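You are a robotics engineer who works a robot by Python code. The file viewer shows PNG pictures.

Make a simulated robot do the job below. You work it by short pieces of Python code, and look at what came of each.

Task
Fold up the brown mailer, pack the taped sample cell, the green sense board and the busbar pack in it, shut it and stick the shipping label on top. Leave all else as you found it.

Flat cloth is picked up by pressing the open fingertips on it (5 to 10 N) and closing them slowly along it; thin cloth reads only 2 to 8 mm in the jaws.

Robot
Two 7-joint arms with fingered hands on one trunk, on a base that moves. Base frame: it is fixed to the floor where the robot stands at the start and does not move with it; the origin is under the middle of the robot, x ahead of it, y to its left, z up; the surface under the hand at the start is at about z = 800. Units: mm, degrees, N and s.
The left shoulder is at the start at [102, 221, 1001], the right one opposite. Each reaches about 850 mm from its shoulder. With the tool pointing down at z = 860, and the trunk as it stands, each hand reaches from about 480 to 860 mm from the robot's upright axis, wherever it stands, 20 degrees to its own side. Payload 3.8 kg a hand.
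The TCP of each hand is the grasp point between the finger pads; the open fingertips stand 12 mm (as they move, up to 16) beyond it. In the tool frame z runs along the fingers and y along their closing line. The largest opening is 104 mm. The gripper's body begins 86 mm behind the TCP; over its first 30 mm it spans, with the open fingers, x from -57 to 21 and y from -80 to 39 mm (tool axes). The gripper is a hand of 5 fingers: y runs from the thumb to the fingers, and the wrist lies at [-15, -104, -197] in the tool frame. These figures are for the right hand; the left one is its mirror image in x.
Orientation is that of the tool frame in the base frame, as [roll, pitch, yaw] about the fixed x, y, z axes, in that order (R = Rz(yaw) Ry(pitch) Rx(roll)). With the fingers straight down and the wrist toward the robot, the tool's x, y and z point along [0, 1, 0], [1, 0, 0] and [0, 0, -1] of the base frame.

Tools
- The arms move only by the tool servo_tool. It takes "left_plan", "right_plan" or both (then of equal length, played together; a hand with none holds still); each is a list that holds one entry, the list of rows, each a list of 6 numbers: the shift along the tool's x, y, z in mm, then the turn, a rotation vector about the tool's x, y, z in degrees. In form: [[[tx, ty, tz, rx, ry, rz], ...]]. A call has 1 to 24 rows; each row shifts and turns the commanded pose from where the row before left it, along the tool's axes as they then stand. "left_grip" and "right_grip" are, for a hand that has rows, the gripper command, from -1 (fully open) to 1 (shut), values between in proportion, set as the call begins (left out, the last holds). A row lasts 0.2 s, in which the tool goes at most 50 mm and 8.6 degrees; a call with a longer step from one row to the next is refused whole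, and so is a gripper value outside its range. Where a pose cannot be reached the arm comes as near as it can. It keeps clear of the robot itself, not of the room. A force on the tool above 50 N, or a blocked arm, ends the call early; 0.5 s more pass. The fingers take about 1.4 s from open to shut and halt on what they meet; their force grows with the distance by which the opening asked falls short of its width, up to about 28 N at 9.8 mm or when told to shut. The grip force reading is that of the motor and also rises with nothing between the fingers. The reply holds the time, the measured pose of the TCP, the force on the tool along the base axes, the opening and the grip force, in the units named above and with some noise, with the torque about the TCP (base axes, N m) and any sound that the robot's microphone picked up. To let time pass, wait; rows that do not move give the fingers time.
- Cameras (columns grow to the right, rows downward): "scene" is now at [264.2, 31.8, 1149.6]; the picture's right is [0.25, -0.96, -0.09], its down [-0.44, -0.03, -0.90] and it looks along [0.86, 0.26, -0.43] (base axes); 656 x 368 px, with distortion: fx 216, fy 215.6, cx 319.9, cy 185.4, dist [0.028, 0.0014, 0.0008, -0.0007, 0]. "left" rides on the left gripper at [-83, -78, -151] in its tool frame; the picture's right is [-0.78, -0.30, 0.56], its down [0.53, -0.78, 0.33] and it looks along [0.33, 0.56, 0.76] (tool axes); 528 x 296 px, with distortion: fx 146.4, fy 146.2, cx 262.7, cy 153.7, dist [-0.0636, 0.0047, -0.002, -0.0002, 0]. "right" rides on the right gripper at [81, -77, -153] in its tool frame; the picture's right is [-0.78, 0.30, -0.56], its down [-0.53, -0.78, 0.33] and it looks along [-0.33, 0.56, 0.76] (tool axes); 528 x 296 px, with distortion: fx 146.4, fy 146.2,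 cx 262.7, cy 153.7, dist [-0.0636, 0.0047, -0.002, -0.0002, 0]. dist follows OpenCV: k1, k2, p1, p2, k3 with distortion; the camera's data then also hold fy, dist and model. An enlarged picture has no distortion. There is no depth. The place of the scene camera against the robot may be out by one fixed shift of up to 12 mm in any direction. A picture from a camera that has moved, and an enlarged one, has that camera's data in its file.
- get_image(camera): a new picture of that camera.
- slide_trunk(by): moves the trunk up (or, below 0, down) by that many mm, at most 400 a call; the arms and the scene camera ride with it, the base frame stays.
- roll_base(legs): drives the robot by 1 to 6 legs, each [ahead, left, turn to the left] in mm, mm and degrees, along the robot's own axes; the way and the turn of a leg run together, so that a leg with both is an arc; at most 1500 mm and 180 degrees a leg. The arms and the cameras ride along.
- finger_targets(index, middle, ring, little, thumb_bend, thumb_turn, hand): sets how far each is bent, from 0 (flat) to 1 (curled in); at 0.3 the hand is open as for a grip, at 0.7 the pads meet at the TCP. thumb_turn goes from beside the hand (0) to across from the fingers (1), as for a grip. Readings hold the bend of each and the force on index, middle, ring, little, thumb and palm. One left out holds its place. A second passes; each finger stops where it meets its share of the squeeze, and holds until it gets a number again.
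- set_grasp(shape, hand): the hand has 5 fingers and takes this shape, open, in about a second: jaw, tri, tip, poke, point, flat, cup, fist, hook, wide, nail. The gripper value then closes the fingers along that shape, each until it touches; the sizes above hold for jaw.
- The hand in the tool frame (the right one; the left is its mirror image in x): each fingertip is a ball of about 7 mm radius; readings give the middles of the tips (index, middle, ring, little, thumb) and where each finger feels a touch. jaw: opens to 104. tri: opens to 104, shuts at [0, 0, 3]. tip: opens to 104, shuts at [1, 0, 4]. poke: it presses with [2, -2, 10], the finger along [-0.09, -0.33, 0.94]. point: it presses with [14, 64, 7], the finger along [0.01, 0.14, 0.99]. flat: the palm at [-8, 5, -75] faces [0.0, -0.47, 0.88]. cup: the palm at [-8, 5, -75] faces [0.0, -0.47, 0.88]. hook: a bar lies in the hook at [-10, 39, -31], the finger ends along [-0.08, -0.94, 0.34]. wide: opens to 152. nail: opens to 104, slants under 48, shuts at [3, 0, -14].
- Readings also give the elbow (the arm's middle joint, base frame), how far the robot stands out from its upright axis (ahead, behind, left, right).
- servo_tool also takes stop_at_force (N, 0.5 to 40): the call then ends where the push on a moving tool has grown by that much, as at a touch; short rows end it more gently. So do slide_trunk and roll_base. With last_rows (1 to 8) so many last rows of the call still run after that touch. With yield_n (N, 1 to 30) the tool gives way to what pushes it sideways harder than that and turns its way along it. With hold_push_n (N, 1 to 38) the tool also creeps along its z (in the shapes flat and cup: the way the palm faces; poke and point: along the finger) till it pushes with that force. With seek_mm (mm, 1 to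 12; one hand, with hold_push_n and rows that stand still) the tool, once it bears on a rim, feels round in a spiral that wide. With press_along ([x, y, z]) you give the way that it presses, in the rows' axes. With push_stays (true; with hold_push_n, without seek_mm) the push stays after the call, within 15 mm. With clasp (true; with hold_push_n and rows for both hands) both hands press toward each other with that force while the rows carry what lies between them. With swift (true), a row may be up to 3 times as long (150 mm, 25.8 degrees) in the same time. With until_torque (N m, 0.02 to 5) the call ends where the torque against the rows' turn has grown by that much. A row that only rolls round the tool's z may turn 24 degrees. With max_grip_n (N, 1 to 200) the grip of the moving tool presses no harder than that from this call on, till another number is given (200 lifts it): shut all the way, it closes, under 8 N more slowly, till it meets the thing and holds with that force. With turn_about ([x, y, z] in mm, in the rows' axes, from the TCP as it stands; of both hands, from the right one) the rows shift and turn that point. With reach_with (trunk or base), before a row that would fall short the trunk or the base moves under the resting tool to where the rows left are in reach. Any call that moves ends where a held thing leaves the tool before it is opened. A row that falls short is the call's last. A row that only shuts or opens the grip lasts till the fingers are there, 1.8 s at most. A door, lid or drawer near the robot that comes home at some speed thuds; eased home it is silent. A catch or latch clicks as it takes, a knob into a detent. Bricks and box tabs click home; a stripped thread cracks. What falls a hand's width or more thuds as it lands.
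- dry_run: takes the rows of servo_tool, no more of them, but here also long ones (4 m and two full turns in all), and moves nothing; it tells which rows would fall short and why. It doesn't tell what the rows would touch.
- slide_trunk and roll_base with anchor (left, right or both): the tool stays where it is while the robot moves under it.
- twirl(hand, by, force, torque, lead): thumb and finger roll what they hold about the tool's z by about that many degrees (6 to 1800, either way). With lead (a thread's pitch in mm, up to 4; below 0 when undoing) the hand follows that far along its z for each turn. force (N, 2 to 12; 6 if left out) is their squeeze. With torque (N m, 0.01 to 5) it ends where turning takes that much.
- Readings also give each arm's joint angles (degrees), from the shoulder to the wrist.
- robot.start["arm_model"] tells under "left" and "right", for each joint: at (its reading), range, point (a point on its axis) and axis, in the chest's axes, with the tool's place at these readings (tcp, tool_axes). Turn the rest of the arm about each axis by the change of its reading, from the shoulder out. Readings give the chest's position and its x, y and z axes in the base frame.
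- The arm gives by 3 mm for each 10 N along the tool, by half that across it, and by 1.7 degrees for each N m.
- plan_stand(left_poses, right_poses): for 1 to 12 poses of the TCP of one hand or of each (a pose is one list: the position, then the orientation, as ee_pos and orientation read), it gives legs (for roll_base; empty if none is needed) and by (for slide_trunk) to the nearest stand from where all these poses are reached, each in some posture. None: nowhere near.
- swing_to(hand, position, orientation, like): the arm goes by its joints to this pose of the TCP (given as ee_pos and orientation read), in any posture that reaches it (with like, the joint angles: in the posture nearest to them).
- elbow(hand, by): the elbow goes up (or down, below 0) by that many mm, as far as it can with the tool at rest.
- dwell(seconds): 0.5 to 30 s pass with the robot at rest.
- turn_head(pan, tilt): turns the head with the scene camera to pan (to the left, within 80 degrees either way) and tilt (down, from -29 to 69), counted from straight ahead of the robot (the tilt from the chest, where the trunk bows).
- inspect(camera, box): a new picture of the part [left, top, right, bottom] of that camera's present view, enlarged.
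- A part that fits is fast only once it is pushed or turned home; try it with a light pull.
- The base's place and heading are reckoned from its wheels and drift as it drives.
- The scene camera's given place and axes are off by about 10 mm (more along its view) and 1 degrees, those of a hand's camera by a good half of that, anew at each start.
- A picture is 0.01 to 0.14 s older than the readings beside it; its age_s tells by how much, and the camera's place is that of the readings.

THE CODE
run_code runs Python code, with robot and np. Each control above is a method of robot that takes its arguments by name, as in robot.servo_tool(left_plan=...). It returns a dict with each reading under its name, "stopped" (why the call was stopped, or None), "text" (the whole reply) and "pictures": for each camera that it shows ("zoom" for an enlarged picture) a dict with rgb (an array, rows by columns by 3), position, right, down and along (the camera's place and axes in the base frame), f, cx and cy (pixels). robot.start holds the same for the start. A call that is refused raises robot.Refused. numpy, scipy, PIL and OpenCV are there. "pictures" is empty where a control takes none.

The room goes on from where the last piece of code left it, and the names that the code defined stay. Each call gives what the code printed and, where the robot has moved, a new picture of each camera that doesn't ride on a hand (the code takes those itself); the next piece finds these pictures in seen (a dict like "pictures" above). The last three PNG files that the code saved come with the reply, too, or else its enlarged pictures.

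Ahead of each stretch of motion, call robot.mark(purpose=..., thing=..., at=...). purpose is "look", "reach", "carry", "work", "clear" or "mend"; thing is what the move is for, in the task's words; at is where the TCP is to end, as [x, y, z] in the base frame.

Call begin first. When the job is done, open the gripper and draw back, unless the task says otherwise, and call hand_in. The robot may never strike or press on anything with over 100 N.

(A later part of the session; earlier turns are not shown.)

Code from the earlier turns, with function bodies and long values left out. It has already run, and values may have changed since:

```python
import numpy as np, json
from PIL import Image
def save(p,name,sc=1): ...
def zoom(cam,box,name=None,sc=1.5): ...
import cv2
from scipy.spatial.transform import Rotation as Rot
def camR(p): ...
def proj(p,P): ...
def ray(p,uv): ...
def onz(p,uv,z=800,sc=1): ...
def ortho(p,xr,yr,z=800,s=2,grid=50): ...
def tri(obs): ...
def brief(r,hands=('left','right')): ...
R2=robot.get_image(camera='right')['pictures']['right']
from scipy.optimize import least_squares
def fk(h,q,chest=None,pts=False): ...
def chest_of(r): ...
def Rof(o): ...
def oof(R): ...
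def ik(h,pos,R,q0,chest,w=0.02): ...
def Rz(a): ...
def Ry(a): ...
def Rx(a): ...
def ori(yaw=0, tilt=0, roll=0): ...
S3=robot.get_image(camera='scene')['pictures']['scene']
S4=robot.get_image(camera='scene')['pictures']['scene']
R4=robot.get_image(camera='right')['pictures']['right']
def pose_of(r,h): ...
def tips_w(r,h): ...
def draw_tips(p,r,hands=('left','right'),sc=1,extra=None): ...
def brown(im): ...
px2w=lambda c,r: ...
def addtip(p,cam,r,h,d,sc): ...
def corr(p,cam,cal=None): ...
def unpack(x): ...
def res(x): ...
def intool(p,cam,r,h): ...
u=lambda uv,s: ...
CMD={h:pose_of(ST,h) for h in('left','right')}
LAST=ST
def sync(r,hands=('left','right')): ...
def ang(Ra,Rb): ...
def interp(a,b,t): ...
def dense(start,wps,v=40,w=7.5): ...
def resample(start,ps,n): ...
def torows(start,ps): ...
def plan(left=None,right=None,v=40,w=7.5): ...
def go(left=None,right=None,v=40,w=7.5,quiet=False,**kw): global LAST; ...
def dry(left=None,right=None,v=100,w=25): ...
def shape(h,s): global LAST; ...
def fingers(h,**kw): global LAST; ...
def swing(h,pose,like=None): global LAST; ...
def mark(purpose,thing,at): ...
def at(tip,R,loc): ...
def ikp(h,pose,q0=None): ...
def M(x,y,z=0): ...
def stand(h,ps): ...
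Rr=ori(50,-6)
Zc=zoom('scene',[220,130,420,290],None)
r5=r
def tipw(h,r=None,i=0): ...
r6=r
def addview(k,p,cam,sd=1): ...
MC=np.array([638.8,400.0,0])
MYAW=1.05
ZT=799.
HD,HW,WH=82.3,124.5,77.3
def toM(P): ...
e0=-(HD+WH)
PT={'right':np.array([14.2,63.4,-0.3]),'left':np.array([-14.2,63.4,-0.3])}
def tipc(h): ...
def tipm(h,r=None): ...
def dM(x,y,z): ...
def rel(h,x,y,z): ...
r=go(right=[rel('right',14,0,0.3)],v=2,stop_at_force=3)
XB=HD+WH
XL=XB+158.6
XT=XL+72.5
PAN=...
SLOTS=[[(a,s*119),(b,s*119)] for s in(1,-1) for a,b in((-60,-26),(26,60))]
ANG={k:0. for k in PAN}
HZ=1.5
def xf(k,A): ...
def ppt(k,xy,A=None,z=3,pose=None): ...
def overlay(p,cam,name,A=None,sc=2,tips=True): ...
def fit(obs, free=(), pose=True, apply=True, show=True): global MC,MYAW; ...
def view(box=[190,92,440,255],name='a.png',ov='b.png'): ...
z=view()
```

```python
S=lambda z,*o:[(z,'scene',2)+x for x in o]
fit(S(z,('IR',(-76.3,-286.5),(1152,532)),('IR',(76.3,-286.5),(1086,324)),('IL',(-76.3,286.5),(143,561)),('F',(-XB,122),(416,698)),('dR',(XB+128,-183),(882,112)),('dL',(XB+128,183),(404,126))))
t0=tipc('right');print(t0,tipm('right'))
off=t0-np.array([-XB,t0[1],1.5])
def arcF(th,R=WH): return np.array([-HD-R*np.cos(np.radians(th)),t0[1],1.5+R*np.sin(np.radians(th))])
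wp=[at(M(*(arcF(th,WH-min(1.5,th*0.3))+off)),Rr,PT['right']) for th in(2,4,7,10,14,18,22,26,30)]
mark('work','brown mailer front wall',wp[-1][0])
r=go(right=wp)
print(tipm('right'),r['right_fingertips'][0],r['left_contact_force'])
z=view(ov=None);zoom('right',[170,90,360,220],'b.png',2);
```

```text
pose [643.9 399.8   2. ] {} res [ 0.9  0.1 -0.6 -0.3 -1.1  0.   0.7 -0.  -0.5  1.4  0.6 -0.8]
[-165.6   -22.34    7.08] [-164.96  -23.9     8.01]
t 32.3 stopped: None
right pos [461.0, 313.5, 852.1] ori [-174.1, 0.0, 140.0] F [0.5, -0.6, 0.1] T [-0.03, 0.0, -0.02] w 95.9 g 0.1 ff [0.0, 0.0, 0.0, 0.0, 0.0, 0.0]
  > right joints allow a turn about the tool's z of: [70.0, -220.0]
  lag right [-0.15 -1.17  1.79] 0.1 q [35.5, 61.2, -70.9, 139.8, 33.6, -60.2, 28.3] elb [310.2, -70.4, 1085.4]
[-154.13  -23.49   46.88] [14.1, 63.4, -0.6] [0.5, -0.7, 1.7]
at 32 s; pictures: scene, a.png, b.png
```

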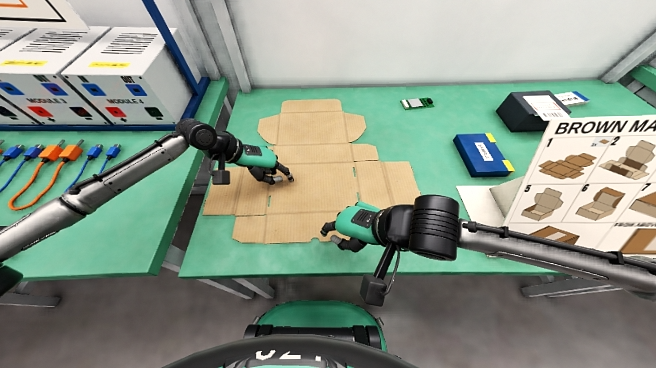

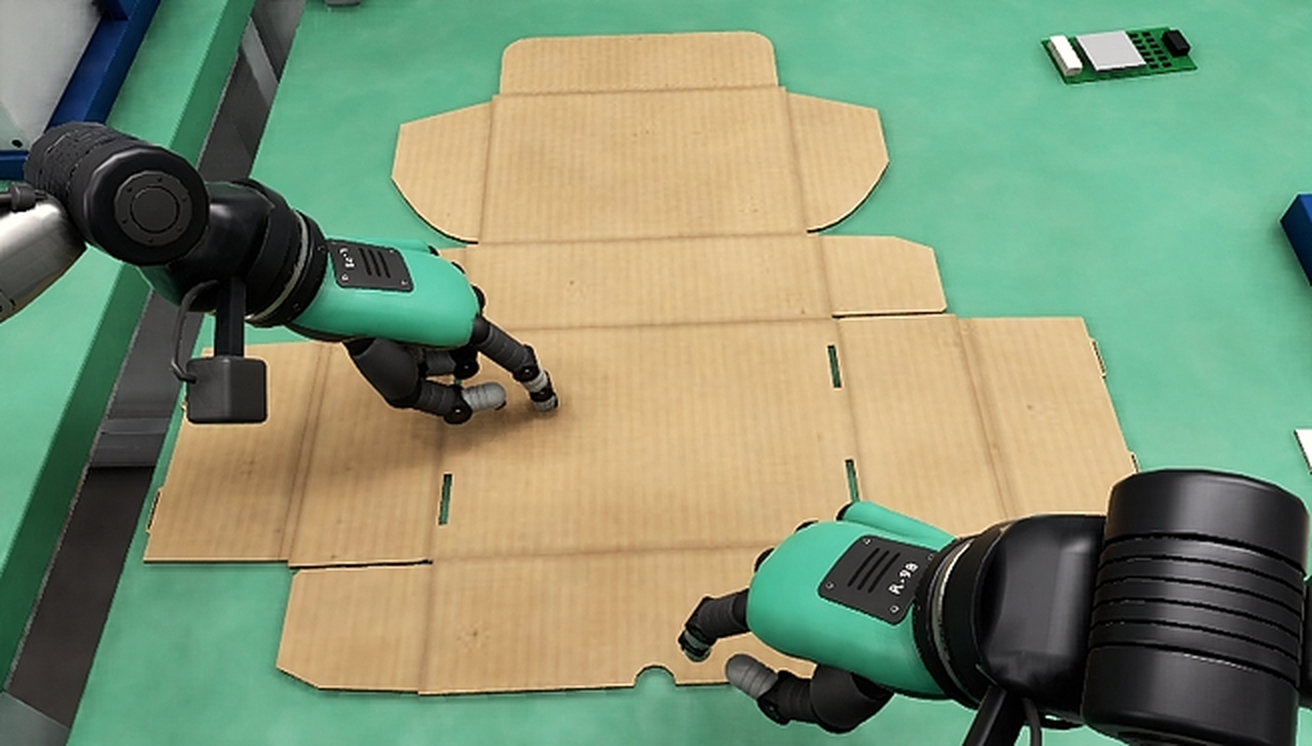

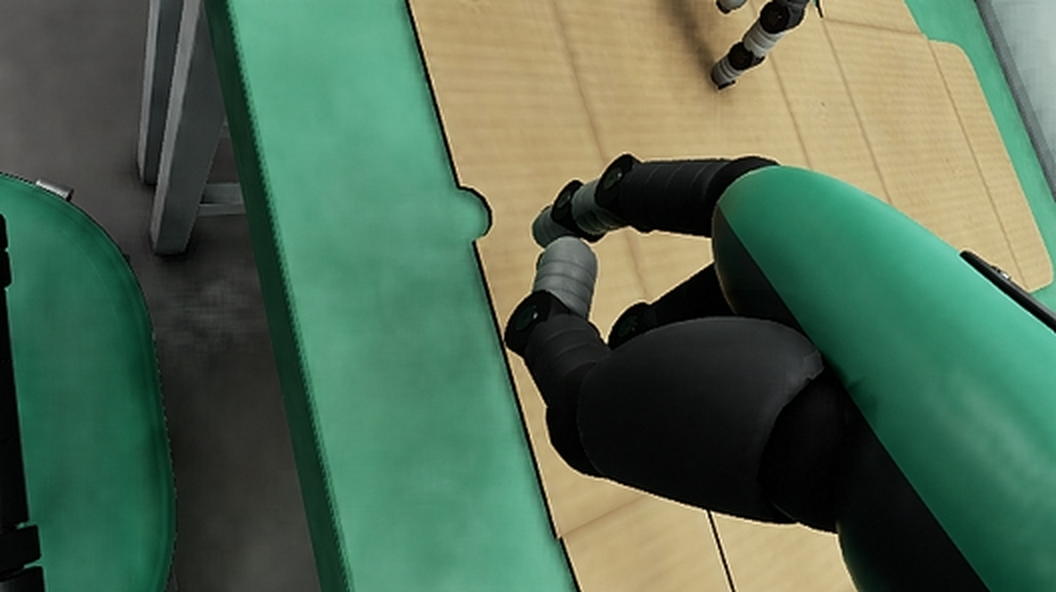

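```python
print(r['text']);print(CMD['left'][0]);print(r6['chest position'],r5['chest position'])
```

```text
clock: 32.3
left_ee_pos: [648.3, 525.8, 812.5]
left_orientation: [-176.4, 0.2, 24.9]
left_contact_force: [0.5, -0.7, 1.7]
left_torque: [-0.12, -0.06, 0.03]
left_width: 96.2
left_gripper_force: 0.0
left_shape: point
left_bend: [0.29, 1.0, 1.0, 1.0, 0.98, 0.87]
left_finger forces: [2.0, 0.0, 0.0, 0.1, 0.1, 0.1]
left_fingertips: [[-14.0, 63.2, -0.3], [10.4, -7.0, -57.8], [25.3, -10.0, -63.1], [37.5, -10.1, -67.0], [-18.3, 31.2, -27.7]]
left_touch: [[-14.5, 65.9, 5.4], -, -, -, -]
left_joint angles: [35.7, 43.4, -48.4, 96.2, 68.5, -59.7, -31.7]
left_elbow: [353.9, 803.3, 1040.8]
right_ee_pos: [461.0, 313.5, 852.1]
right_orientation: [-174.1, 0.0, 140.0]
right_contact_force: [0.5, -0.6, 0.1]
right_torque: [-0.03, 0.0, -0.02]
right_width: 95.9
right_gripper_force: 0.1
right_shape: point
right_bend: [0.29, 1.0, 1.0, 1.0, 0.98, 0.87]
right_finger forces: [0.0, 0.0, 0.0, 0.0, 0.0, 0.0]
right_fingertips: [[14.1, 63.4, -0.6], [-9.5, -6.8, -58.2], [-24.8, -9.2, -63.2], [-37.8, -10.0, -67.2], [17.9, 31.0, -27.5]]
right_joint angles: [35.5, 61.2, -70.9, 139.8, 33.6, -60.2, 28.3]
right_elbow: [310.2, -70.4, 1085.4]
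right joints allow a turn about the tool's z of: [70.0, -220.0]
trunk travel left (down, up): [-298.0, 159.0]
robot x, y, heading: [184.2, 396.2, -0.4]
stands out: [532.0, 386.0, 485.0, 526.0]
chest position: [175.2, 395.3, 1227.0]
chest axes: [[0.9977, -0.0028, -0.0676], [0.0028, 1.0, 0.0002], [0.0676, -0.0003, 0.9977]]
head pan, tilt: [0.1, 52.0]
[648.4 526.6 805. ]
[174.5, 395.8, 1226.6] [175.6, 395.1, 1226.8]
at 32 s; pictures: none, as the robot has not moved
```

```python
sync(LAST)
def hold(h,n=15,rows=8,**kw):
    global LAST
    r=robot.servo_tool(**{h+'_plan':[[[0,0,0,0,0,0]]*rows]},hold_push_n=n,push_stays=True,**kw);LAST=r;sync(r,[h]);brief(r,[h]);return r
mark('mend','brown mailer base',CMD['left'][0])
hold('left',15)
fit(S(z,('IR',(76.3,-286.5),(1082,318)),('IL',(-76.3,286.5),(145,560)),('F',(-XB,122),(420,694)),('dR',(XB+128,-183),(877,108)),('dL',(XB+128,183),(400,124))))
mark('mend','brown mailer front wall',at(M(-XB-6,-24,7),Rr,PT['right'])[0])
r=go(right=[at(M(-XB-12,-24,30),Rr,PT['right']),at(M(-XB-13,-24,12),Rr,PT['right']),at(M(-XB-13,-24,6.0),Rr,PT['right'])],v=12)
print(tipm('right'),r['left_contact_force'])
r=go(right=[rel('right',14,0,0)],v=2,stop_at_force=4)
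print(tipm('right'),r['right_fingertips'][0],r['left_contact_force'])
z=view(name='a.png');zoom('right',[215,110,325,190],'c.png',2);
```

```text
t 34.2 stopped: None
left pos [650.1, 525.8, 811.6] ori [-177.9, 0.4, 24.7] F [-2.7, 4.6, 13.8] T [-0.88, -0.21, -0.13] w 96.2 g 0.1 ff [13.5, 0.0, 0.0, 0.0, 0.0, 0.0]
  > left joints allow a turn about the tool's z of: [150.0, -150.0]
pose [647.3 399.8   2.6] {} res [-0.1 -1.2 -1.4  0.2  0.4  0.  -0.1  1.   0.9 -0.3]
t 35.8 stopped: None
right pos [444.7, 312.3, 811.8] ori [-174.2, 0.0, 140.0] F [0.2, -1.8, 5.3] T [0.35, -0.21, -0.03] w 95.9 g 0.2 ff [5.9, 0.0, 0.0, 0.0, 0.1, 0.0]
  > right joints allow a turn about the tool's z of: [100.0, -230.0]
  lag right [-1.55  1.62  0.47] 0.2 q [30.2, 60.9, -73.8, 136.6, 25.7, -55.2, 29.4] elb [295.6, -68.0, 1078.7]
[-174.06  -22.3     6.69] [-2.8, 4.9, 13.3]
t 37.7 stopped: stopped in row 7 (right hand): the force on the tool changed by as much as was asked; the commanded pose now lies on the row's line, as far along as the tool got
right pos [453.7, 313.9, 812.4] ori [-174.5, -0.1, 140.8] F [-2.2, 0.2, 2.3] T [0.18, -0.08, 0.17] w 0.0 g 0.1 ff [5.2, 0.1, 0.0, 0.0, 0.0, 0.1]
  > right joints allow a turn about the tool's z of: [100.0, -220.0]
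  > stopped in row 7 (right hand): the force on the tool changed by as much as was asked; the commanded pose now lies on the row's line, as far along as the tool got
  lag right [0. 0. 0.] 0.0 q [31.3, 60.1, -73.4, 135.2, 27.8, -54.8, 27.6] elb [302.1, -64.4, 1077.5]
[-165.77  -20.63    7.65] [14.0, 61.7, 0.5] [-1.4, 3.0, 12.4]
at 38 s; pictures: scene, a.png, b.png, c.png
```

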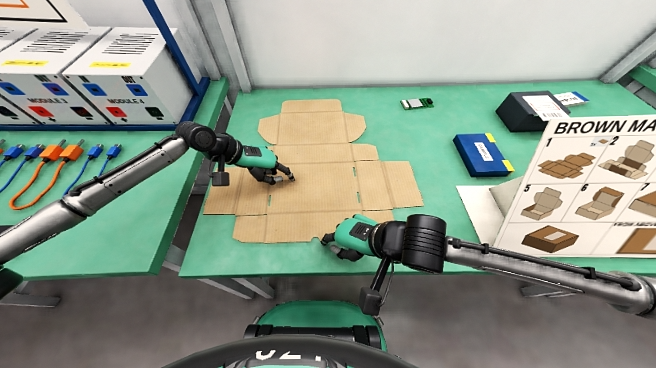

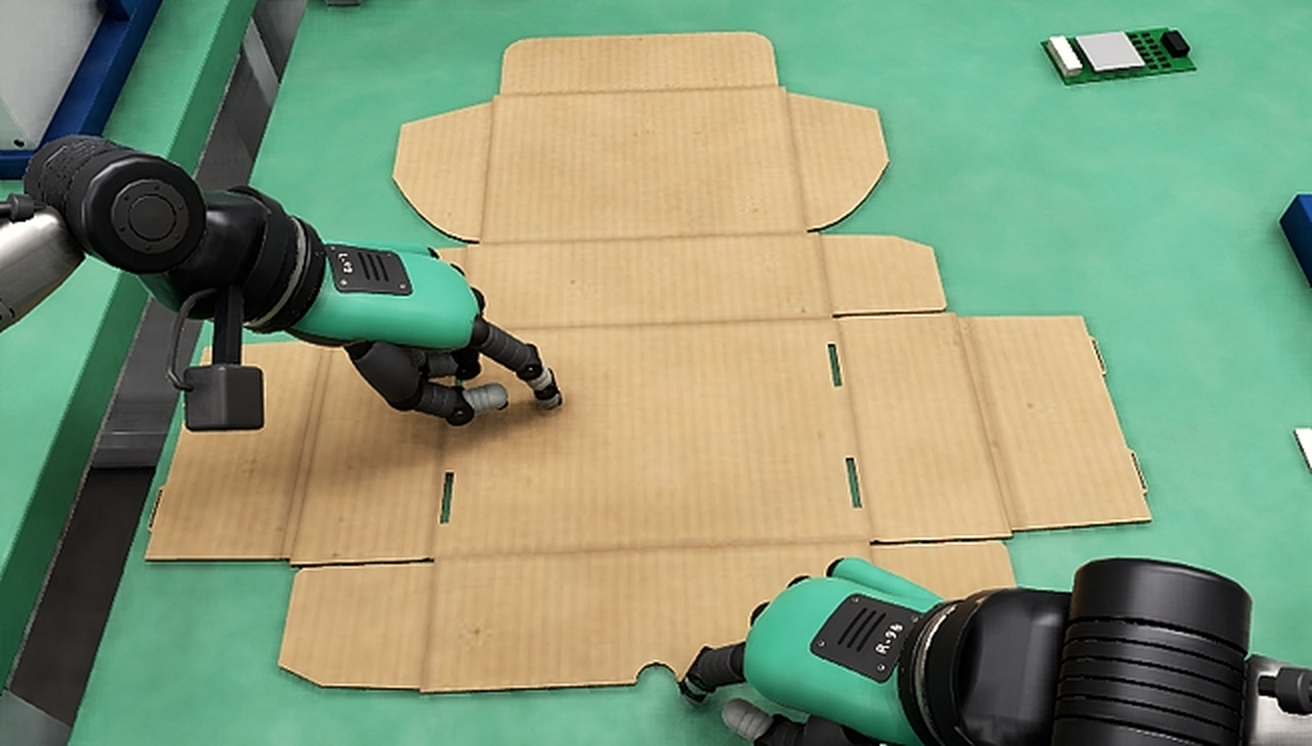

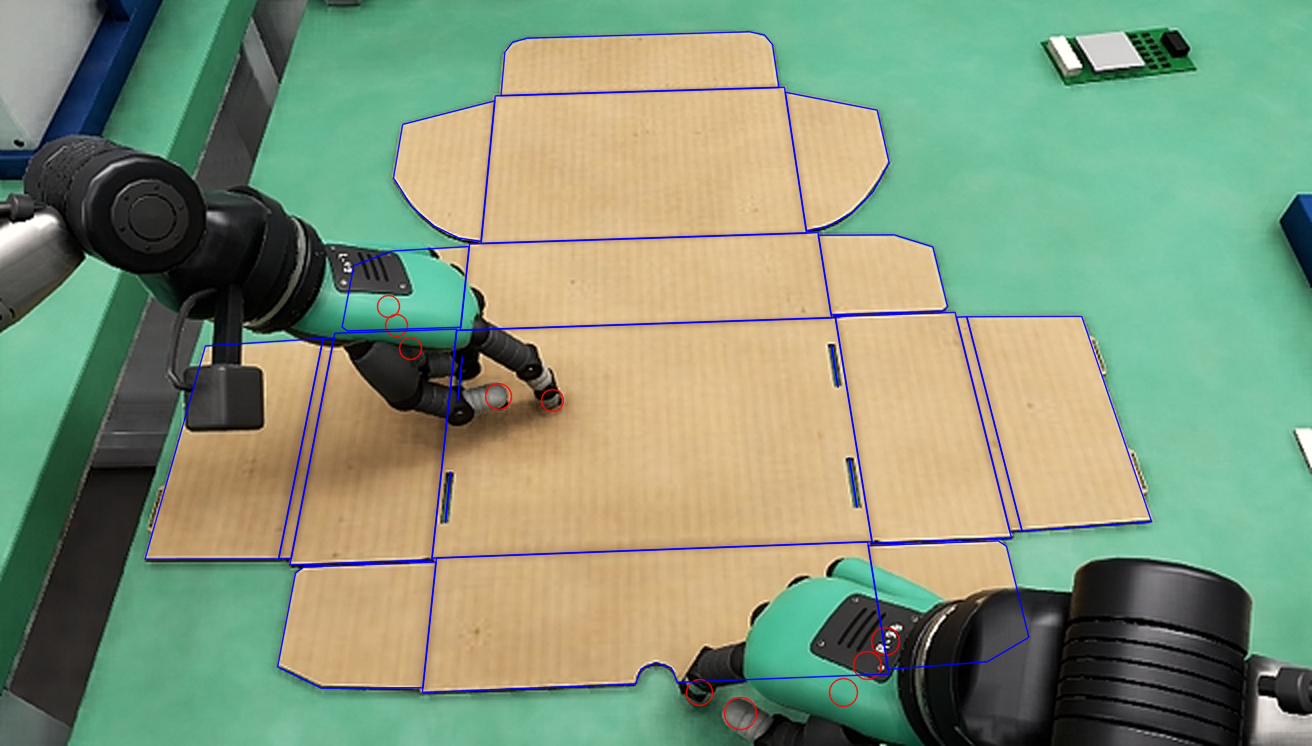

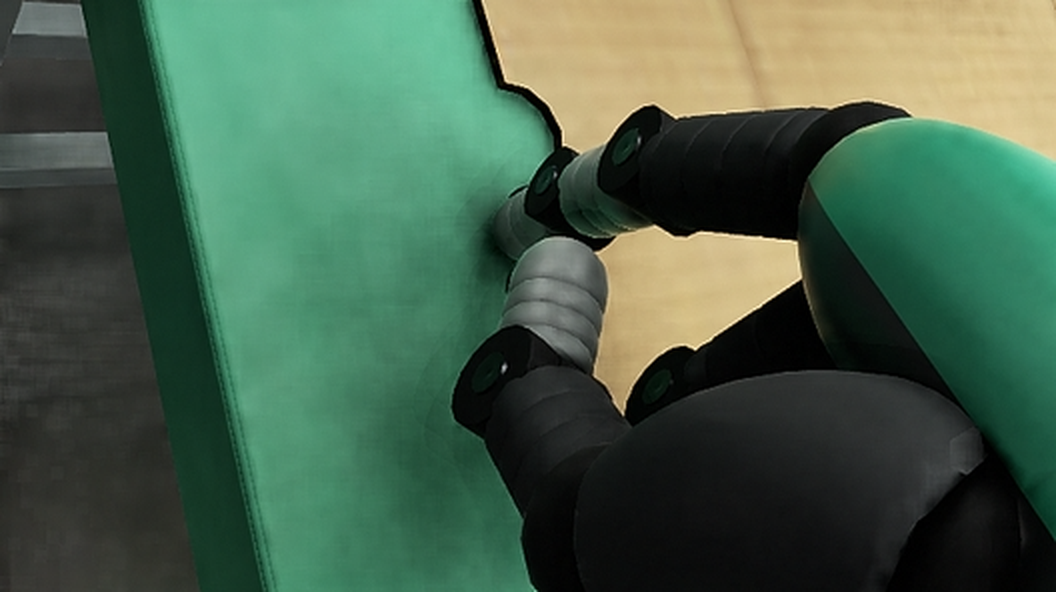

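```python
t0=tipc('right')+[3,-0.5,-0.7]
off=t0-np.array([-XB,t0[1],1.5])
wp=[at(M(*(arcF(th,WH-min(1.0,th*0.3))+off)),Rr,PT['right']) for th in(0,0.3,1,2.5,4.5,7,10,13)]
mark('work','brown mailer front wall',wp[-1][0])
r=go(right=wp)
print(tipm('right'),r['right_fingertips'][0],r['left_contact_force'],r.get('right_touch'))
z=view(name='a.png',ov=None);zoom('right',[190,100,340,200],'c.png',2);
```

```text
t 39.8 stopped: None
right pos [462.0, 311.2, 825.4] ori [-173.3, 0.4, 139.1] F [-0.7, -0.3, -0.1] T [0.01, -0.03, 0.01] w 0.0 g 0.0 ff [0.1, 0.0, 0.0, 0.0, 0.0, 0.0]
  > right joints allow a turn about the tool's z of: [100.0, -220.0]
  lag right [ 3.11 -2.92 -4.04] 1.2 q [32.9, 59.8, -71.9, 136.4, 30.1, -58.7, 28.4] elb [304.1, -64.6, 1077.7]
[-155.99  -24.79   19.2 ] [12.4, 63.1, -0.1] [0.6, 1.9, 14.6] None
at 40 s; pictures: scene, a.png, c.png
```

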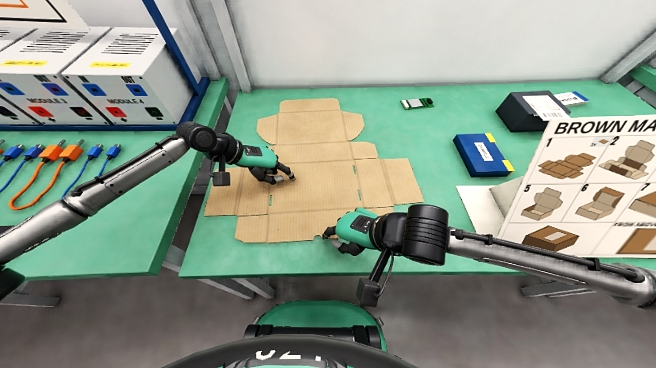

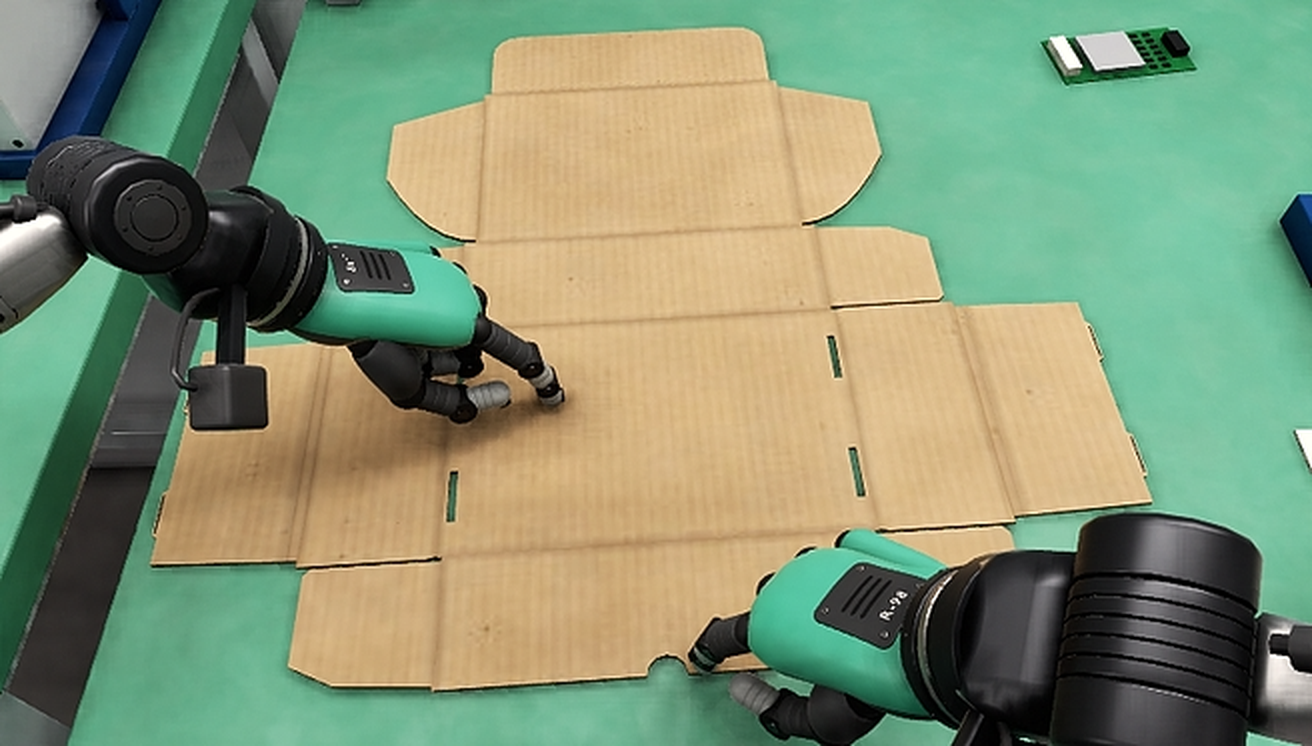

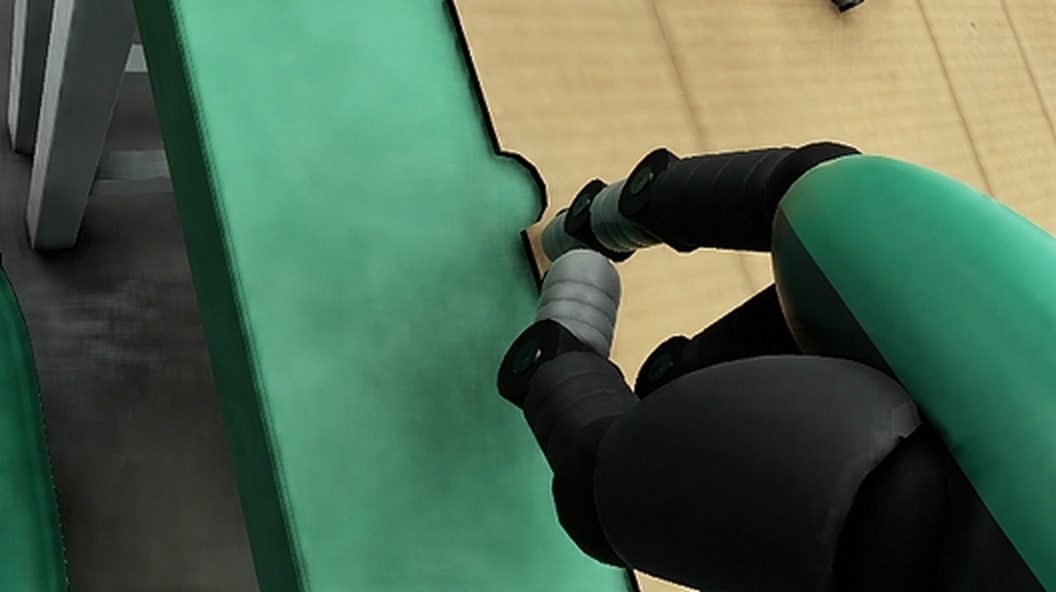

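```python
fit(S(z,('IR',(76.3,-286.5),(1077,303)),('IR',(-76.3,-286.5),(1151,502)),('IL',(-76.3,286.5),(151,564)),('F',(-XB,122),(433,690)),('eFL',(-XB+17,200),(289,666)),('dR',(XB+128,-183),(868,102)),('dL',(XB+128,183),(393,126))),free=('F',))
ANG['F']=0
sync(LAST,['right'])
print('left tip',tipm('left'))
yl=tipm('left')[1]
for yaw in(15,25,35):
    R_=ori(yaw,-8);print(yaw)
    ps=[at(M(-XB-14,yl,22),R_,PT['right']),at(M(-XB-14,yl,7),R_,PT['right']),at(M(-XB+5,yl,50),R_,PT['right'])]
    dry(right=ps);ikp('right',ps[1]);ikp('right',ps[2])
```

```text
pose [652.  397.8   4.1] {'F': np.float64(0.8)} res [-0.3 -0.9  0.7  0.4 -0.6  0.3  0.5 -0.4 -0.9  1.  -0.3 -0.2  1.1 -1.2]
left tip [17.75 60.69  8.39]
15
every row is in reach
right fingertips at the last pose, as now bent (base frame): [[492.0, 446.0, 850.0], [438.0, 409.0, 917.0], [441.0, 393.0, 922.0], [444.0, 382.0, 926.0], [463.0, 444.0, 881.0]]
right [417. 416. 815.] q [ 22.  28. -77. 130.  -3. -93.  65.] err 0.0 0.0 elb [302.  61. 967.] wr [ 348.  382. 1024.]
right [436. 417. 858.] q [ 28.  27. -74. 133.   4. -99.  64.] err 0.0 0.0 elb [331.  69. 975.] wr [ 367.  383. 1067.]
25
every row is in reach
right fingertips at the last pose, as now bent (base frame): [[492.0, 446.0, 850.0], [446.0, 400.0, 917.0], [452.0, 385.0, 922.0], [456.0, 374.0, 926.0], [465.0, 439.0, 881.0]]
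right [424. 406. 815.] q [ 24.  33. -77. 132.   4. -86.  57.] err 0.0 0.0 elb [310.  38. 982.] wr [ 361.  361. 1024.]
right [442. 408. 858.] q [ 30.  32. -74. 135.  11. -92.  56.] err 0.0 0.0 elb [338.  44. 991.] wr [ 380.  362. 1067.]
35
every row is in reach
right fingertips at the last pose, as now bent (base frame): [[492.0, 447.0, 850.0], [455.0, 393.0, 917.0], [463.0, 379.0, 922.0], [469.0, 369.0, 926.0], [466.0, 434.0, 881.0]]
right [431. 398. 815.] q [ 28.  37. -76. 132.  11. -79.  48.] err 0.0 0.0 elb [320.  19. 998.] wr [ 377.  342. 1024.]
right [450. 400. 858.] q [ 34.  36. -73. 135.  18. -85.  48.] err 0.0 0.0 elb [ 346.   24. 1009.] wr [ 396.  344. 1067.]
at 40 s; pictures: scene
```

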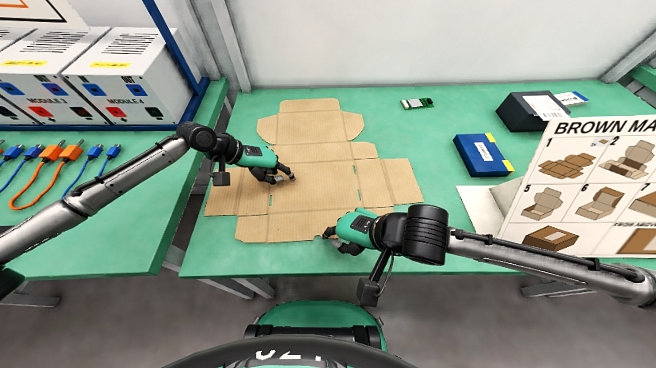

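```python
import re
HIST=[]
def go(left=None,right=None,v=40,w=7.5,quiet=False,**kw):
    global LAST
    P,n=plan(left,right,v,w);nc=int(np.ceil(n/24));k=int(np.ceil(n/nc))
    for i in range(0,n,k):
        r=robot.servo_tool(**{h+'_plan':[torows(CMD[h],x[i:i+k])] for h,x in P.items()},**kw);LAST=r;HIST.append(r)
        m=re.search(r'stopped in row (\d+)',r['stopped'] or '')
        if m and "row's line" in r['stopped'] and 'hold_push_n' not in kw:
            j=int(m.group(1))-1
            for h,x in P.items():
                al=[CMD[h]]+x[i:i+k];a,b=al[j],al[j+1];d=b[0]-a[0]
                t=float((np.array(r[h+'_ee_pos'])-a[0])@d/max(d@d,1e-6));CMD[h]=interp(a,b,float(np.clip(t,-3,1)))
        elif r['stopped'] or 'hold_push_n' in kw or 'yield_n' in kw: sync(r,P.keys())
        else:
            for h,x in P.items(): CMD[h]=x[i:i+k][-1]
        if r['stopped']: break
    if not quiet:
        brief(r,P.keys())
        for h in P: print('  lag',h,np.array(r[h+'_ee_pos'])-CMD[h][0],round(ang(pose_of(r,h)[1],CMD[h][1]),1),'q',r[h+'_joint angles'],'elb',r[h+'_elbow'],'tip',tipm(h),r[h+'_fingertips'][0],'touch',r.get(h+'_touch'))
        for h in('left','right'):
            if h not in P: print('  other',h,r[h+'_contact_force'],tipm(h))
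    return r
def brief(r,hands=('left','right')):
    print('t',r.get('clock'),'stopped:',r.get('stopped'))
    for h in hands:
        print(h,'pos',r[h+'_ee_pos'],'ori',r[h+'_orientation'],'F',r[h+'_contact_force'],'T',r[h+'_torque'],'w',r[h+'_width'],'g',r[h+'_gripper_force'],'ff',r[h+'_finger forces'])
    known=('clock','left_','right_','trunk travel','robot x','stands out','chest ','head pan','left joints allow','right joints allow','stopped in row')
    for l in r['text'].split('\n'):
        if not l.startswith(known): print('  >',l)
Rr=ori(12,-8)
mark('mend','brown mailer front wall',at(M(-XB-6,yl,7),Rr,PT['right'])[0])
r=go(right=[at(M(-XB-14,yl,16),Rr,PT['right']),at(M(-XB-13,yl,10),Rr,PT['right'])],v=20,quiet=True)
r=go(right=[rel('right',0,0,-6)],v=1.5,stop_at_force=1.5)
r=go(right=[rel('right',15,0,0.5)],v=2,stop_at_force=4)
zoom('right',[215,110,325,190],'c.png',2);
```

```text
t 43.7 stopped: stopped in row 4 (right hand): the force on the tool changed by as much as was asked; the commanded pose now lies on the row's line, as far along as the tool got
right pos [416.1, 418.4, 814.5] ori [-172.2, -0.1, 102.3] F [0.2, 0.1, 1.5] T [0.0, -0.02, 0.04] w 0.0 g 0.1 ff [0.7, 0.0, 0.0, 0.0, 0.0, 0.0]
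  lag right [-0.85 -0.61  0.  ] 0.4 q [21.2, 27.0, -77.6, 129.2, -4.2, -94.6, 67.3] elb [302.1, 66.9, 965.2] tip [-173.58   60.48    7.22] [13.7, 63.0, -0.6] touch [[13.9, 62.7, 6.0], None, None, None, None]
  other left [3.0, -0.6, 15.4] [19.16 60.33 10.63]
t 45.9 stopped: stopped in row 8 (right hand): the force on the tool changed by as much as was asked; the commanded pose now lies on the row's line, as far along as the tool got
right pos [425.7, 419.4, 816.4] ori [-172.2, -0.2, 102.4] F [-2.0, 0.3, 1.8] T [0.03, -0.06, 0.15] w 96.0 g 0.0 ff [3.5, 0.0, 0.1, 0.0, 0.1, 0.1]
  lag right [-0.04 -0.24  1.61] 0.5 q [21.8, 26.7, -76.5, 128.3, -3.0, -93.9, 66.4] elb [309.1, 68.2, 967.6] tip [-163.98   60.91    9.14] [13.7, 59.4, 0.0] touch [[10.9, 65.9, 3.3], None, None, None, None]
  other left [2.7, -1.3, 14.3] [18.73 60.24 10.14]
at 46 s; pictures: scene, c.png
```

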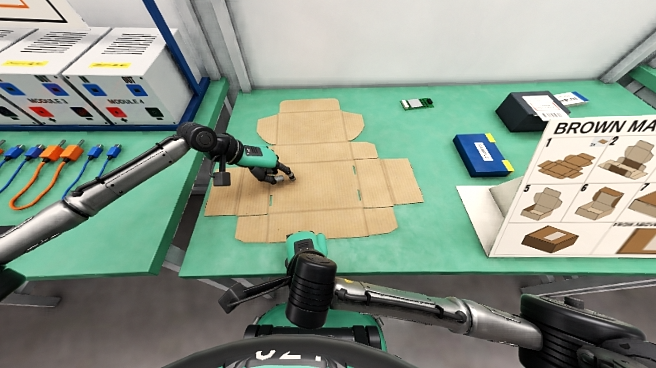

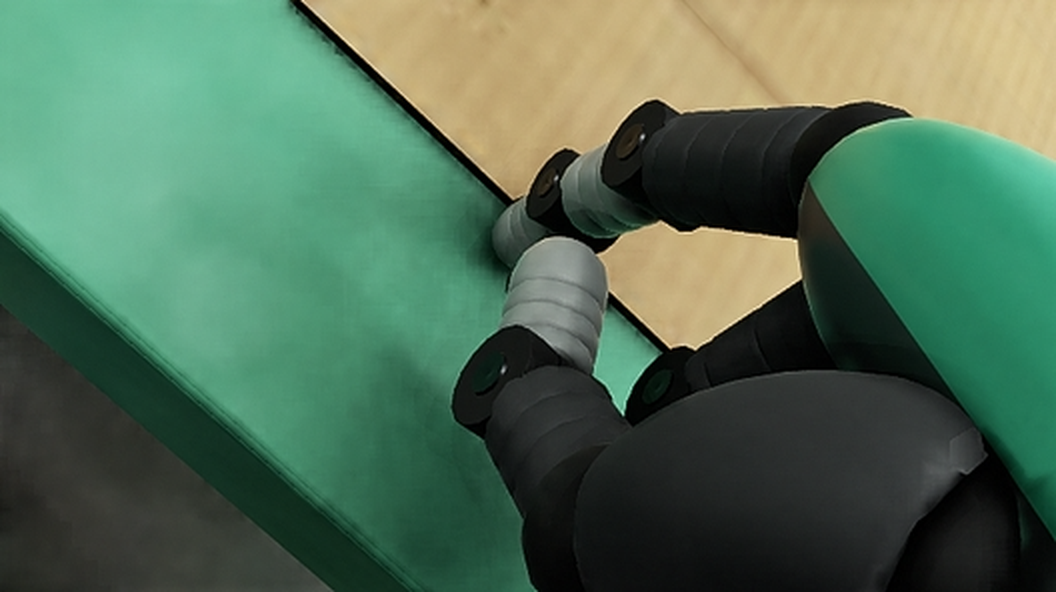

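```python
c=CMD['right']
wp=[(c[0]+dM(*d),c[1]) for d in[(2,0,-1),(4,0,-1),(4,0,0),(4,0,1.5),(4.2,0,3),(4.4,0,5),(4.6,0,7)]]
mark('work','brown mailer front wall',wp[-1][0])
r=go(right=wp)
zoom('right',[215,110,325,190],'c.png',2);
```

```text
t 47.8 stopped: None
right pos [432.0, 419.4, 822.3] ori [-171.9, -0.1, 102.2] F [-0.1, -0.9, 0.2] T [-0.02, 0.02, 0.0] w 0.0 g 0.0 ff [0.0, 0.0, 0.1, 0.0, 0.1, 0.0]
  lag right [ 1.68 -0.57  0.51] 0.2 q [22.4, 26.3, -75.2, 128.7, -1.5, -95.0, 65.5] elb [308.4, 68.8, 968.1] tip [-157.66   60.22   14.69] [12.5, 74.2, -5.5] touch None
  other left [0.9, -0.1, 17.0] [19.22 58.42  9.83]
at 48 s; pictures: scene, c.png
```

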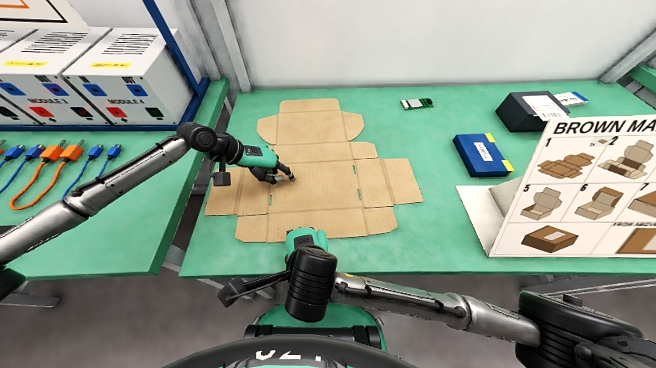

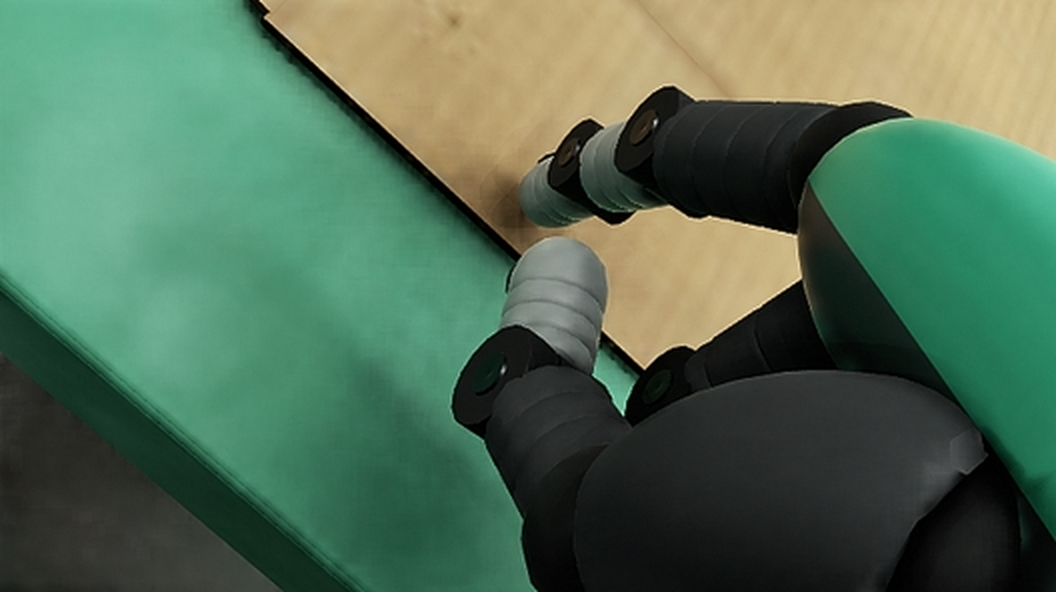

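```python
z=view(name='a.png',ov='b.png')
S4c=corr(S4,'scene')
print('edge',[np.round(onz(S4c,uv,799,2)) for uv in[(357,553),(700,549),(1000,545),(1300,541)]])
Zcc=corr(Zc,'scene');print([np.round(onz(Zcc,uv,799,2)) for uv in[(4,680),(400,672),(800,665),(1300,657)]])
print('nb corner',tri([(S4c,u((298,545),2)),(corr(S3,'scene'),u((313,296),2))]))
print('nb far',tri([(S4c,u((447,153),2)),(corr(R4,'right'),u((291,115),2.3))]))
print('stand top',tri([(S4c,u((1101,240),2)),(corr(S3,'scene'),u((836,187),2)),(corr(R2,'right'),u((334,285),2.3))]))
print('stand foot',onz(S4c,(913,373),802,2),onz(S4c,(978,514),800,2))
Image.fromarray(ortho(S4c,(380,1180),(-650,900),799,0.85)).save('c.png')
```

```text
edge [array([412., 690., 799.]), array([416., 315., 799.]), array([425., -11., 799.]), array([ 438., -316.,  799.])]
[array([411., 690., 799.]), array([416., 502., 799.]), array([420., 312., 799.]), array([424.,  74., 799.])]
nb corner (array([413.37, 718.33, 847.77]), [array([ 1.4, -1.3]), array([-1. ,  0.3])])
nb far (array([1121.75,  753.65,  840.31]), [array([-0., -0.]), array([0., 0.])])
stand top (array([ 606.9 ,    5.85, 1063.15]), [array([ 1.4, -1. ]), array([-1.1,  0.7]), array([0.5, 0.1])])
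stand foot [646.26   6.92 802.  ] [457.12  -1.18 800.  ]
at 48 s; pictures: a.png, b.png, c.png
```

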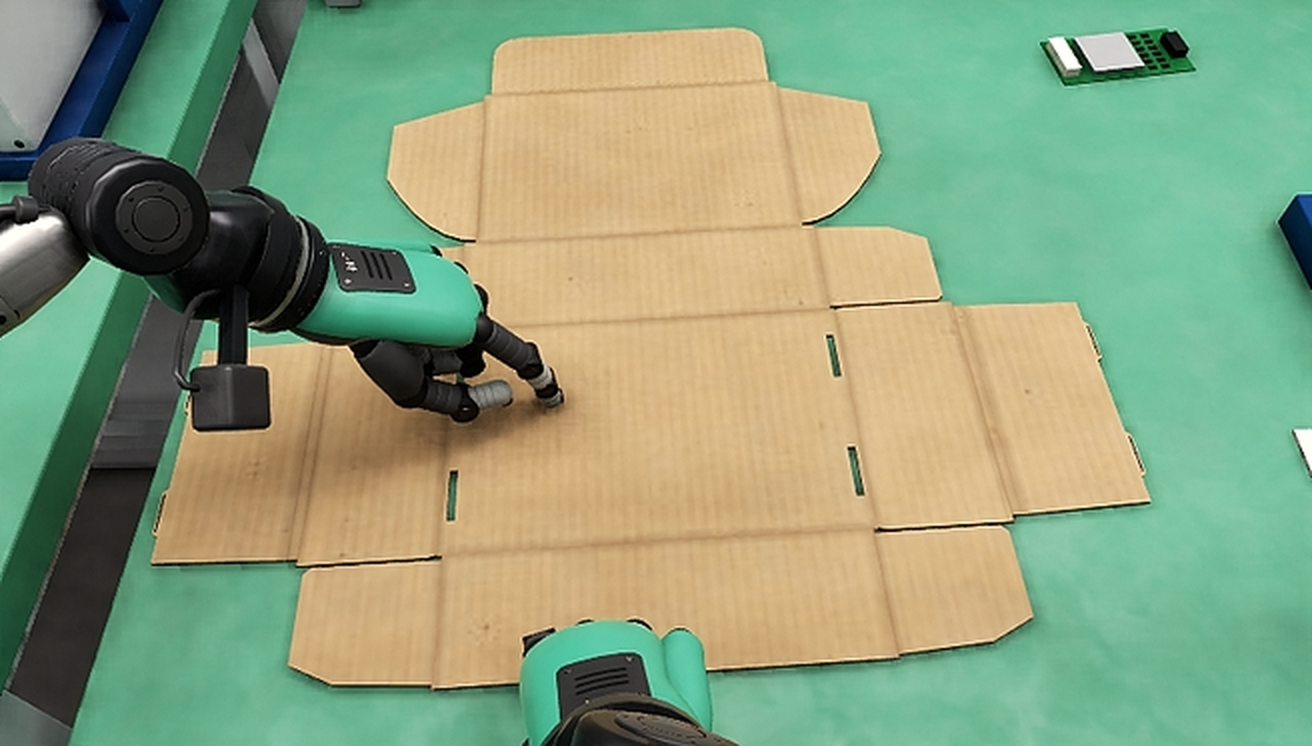

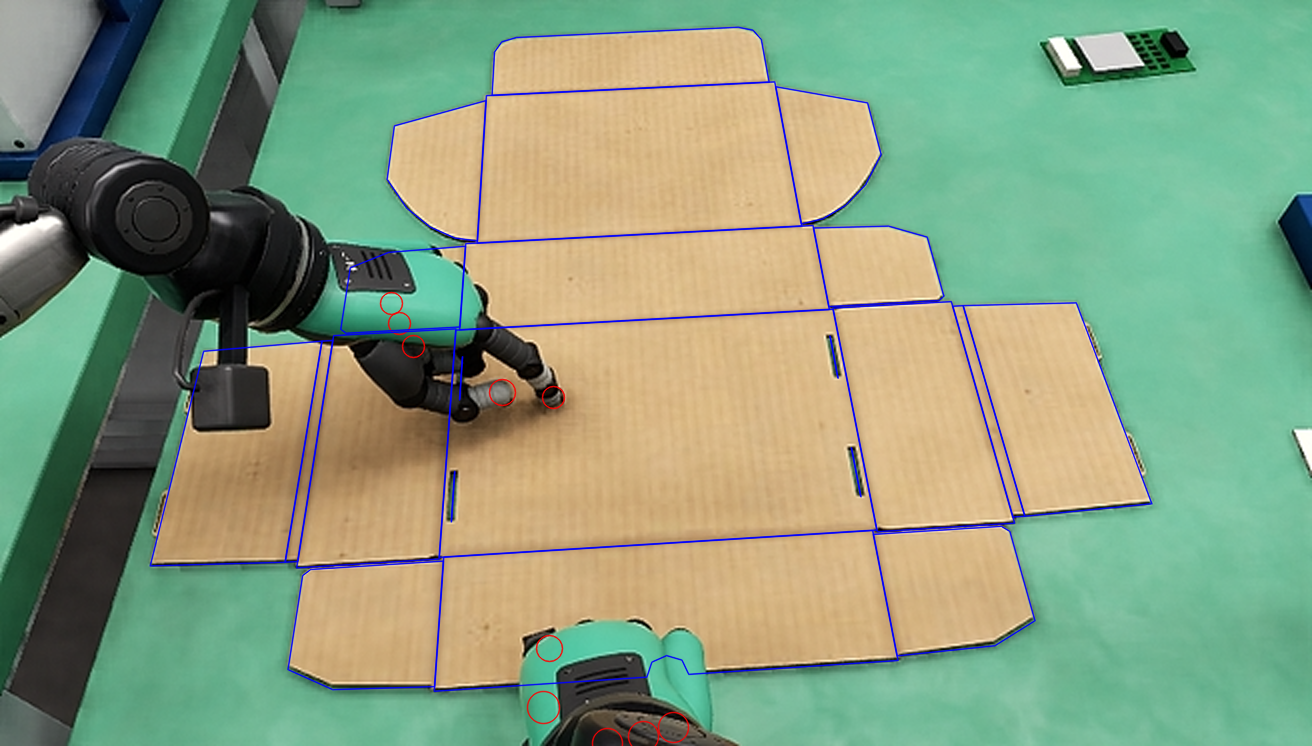

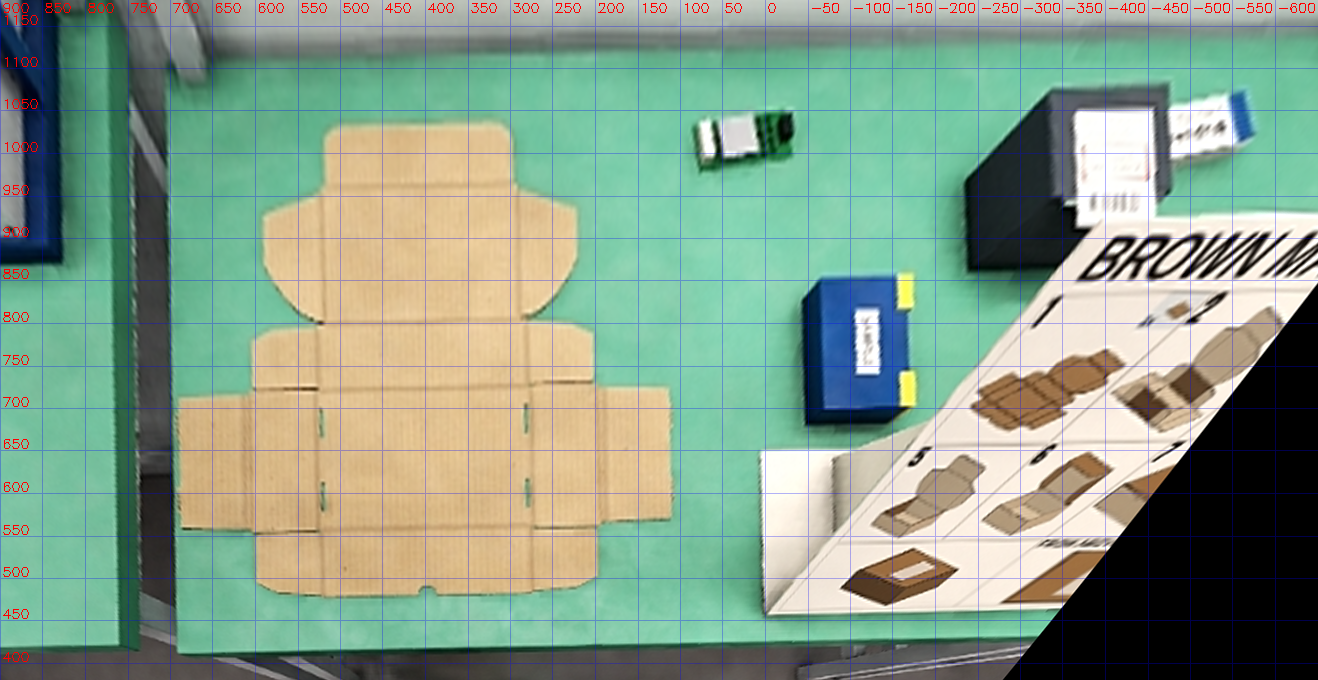

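```python
Rr=ori(60,-6)
tg=at(M(18,-75,13),Rr,PT['right'])
mark('reach','brown mailer base',tg[0])
r=go(right=[at(M(-120,30,45),ori(25,-8),PT['right']),at(M(5,-70,40),Rr,PT['right']),tg],v=30)
print(r['right_fingertips'][0])
mark('carry','brown mailer',tg[0]-[0,0,4])
hold('right',6,6);r=hold('left',7,6);print(tipm('left'),tipm('right'),r['right_contact_force'],r['right_fingertips'][0])
```

```text
t 50.7 stopped: None
right pos [654.5, 264.8, 817.1] ori [-173.9, -0.3, 150.1] F [-1.0, 0.1, -0.4] T [-0.05, 0.02, 0.01] w 0.0 g 0.0 ff [0.1, 0.0, 0.0, 0.0, 0.0, 0.0]
  lag right [-1.57  2.2  -1.23] 0.3 q [44.0, 45.3, -58.7, 96.1, 67.9, -56.8, -21.5] elb [370.9, -14.6, 1062.2] tip [ 16.45 -72.64  11.74] [14.2, 63.0, -0.5] touch None
  other left [0.9, -0.6, 14.3] [17.73 60.21 11.11]
[14.2, 63.0, -0.5]
t 52.1 stopped: None
right pos [655.6, 264.2, 814.3] ori [-174.7, -0.1, 150.1] F [-0.3, -1.4, 4.5] T [0.33, -0.12, -0.02] w 95.9 g 0.0 ff [4.8, 0.0, 0.0, 0.0, 0.0, 0.0]
t 53.8 stopped: None
left pos [650.2, 523.3, 812.3] ori [-177.6, 0.2, 25.1] F [3.2, -3.2, 7.8] T [-0.51, -0.14, 0.12] w 96.1 g 0.0 ff [7.8, 0.0, 0.1, 0.1, 0.0, 0.0]
[16.67 61.02 10.99] [ 17.56 -73.44   9.61] [-1.2, -0.5, 7.0] [13.8, 61.9, -0.1]
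at 54 s; pictures: scene
```

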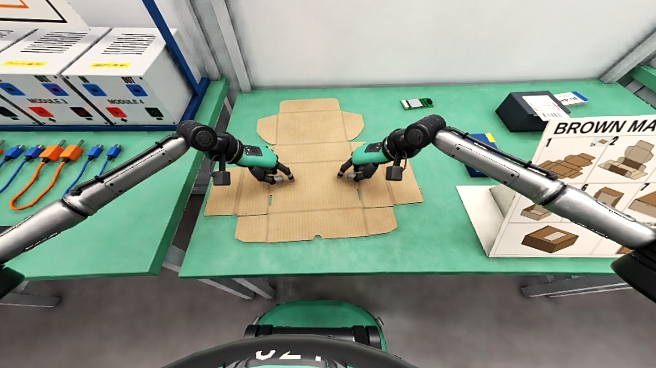

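```python
mark('carry','brown mailer',CMD['right'][0]-[185,0,0])
r=robot.roll_base(legs=[[-185,0,0]]);LAST=r;brief(r);print(r['robot x, y, heading'],r['left_fingertips'][0],r['right_fingertips'][0]);sync(r)
z=view(name='a.png',ov=None)
```

```text
t 56.0 stopped: None
left pos [457.9, 524.4, 812.7] ori [-177.7, 0.2, 24.5] F [-3.3, 3.5, 12.0] T [-0.67, -0.13, -0.16] w 96.1 g 0.1 ff [10.9, 0.1, 0.0, 0.0, 0.0, 0.0]
right pos [463.6, 263.0, 815.3] ori [-174.9, -0.2, 150.0] F [-2.8, -1.0, 7.3] T [0.41, -0.12, 0.16] w 96.3 g 0.1 ff [6.7, 0.0, 0.0, 0.0, 0.0, 0.1]
[-6.5, 394.0, -0.3] [-14.7, 58.8, 1.4] [14.6, 59.9, 0.3]
at 56 s; pictures: scene, a.png
```

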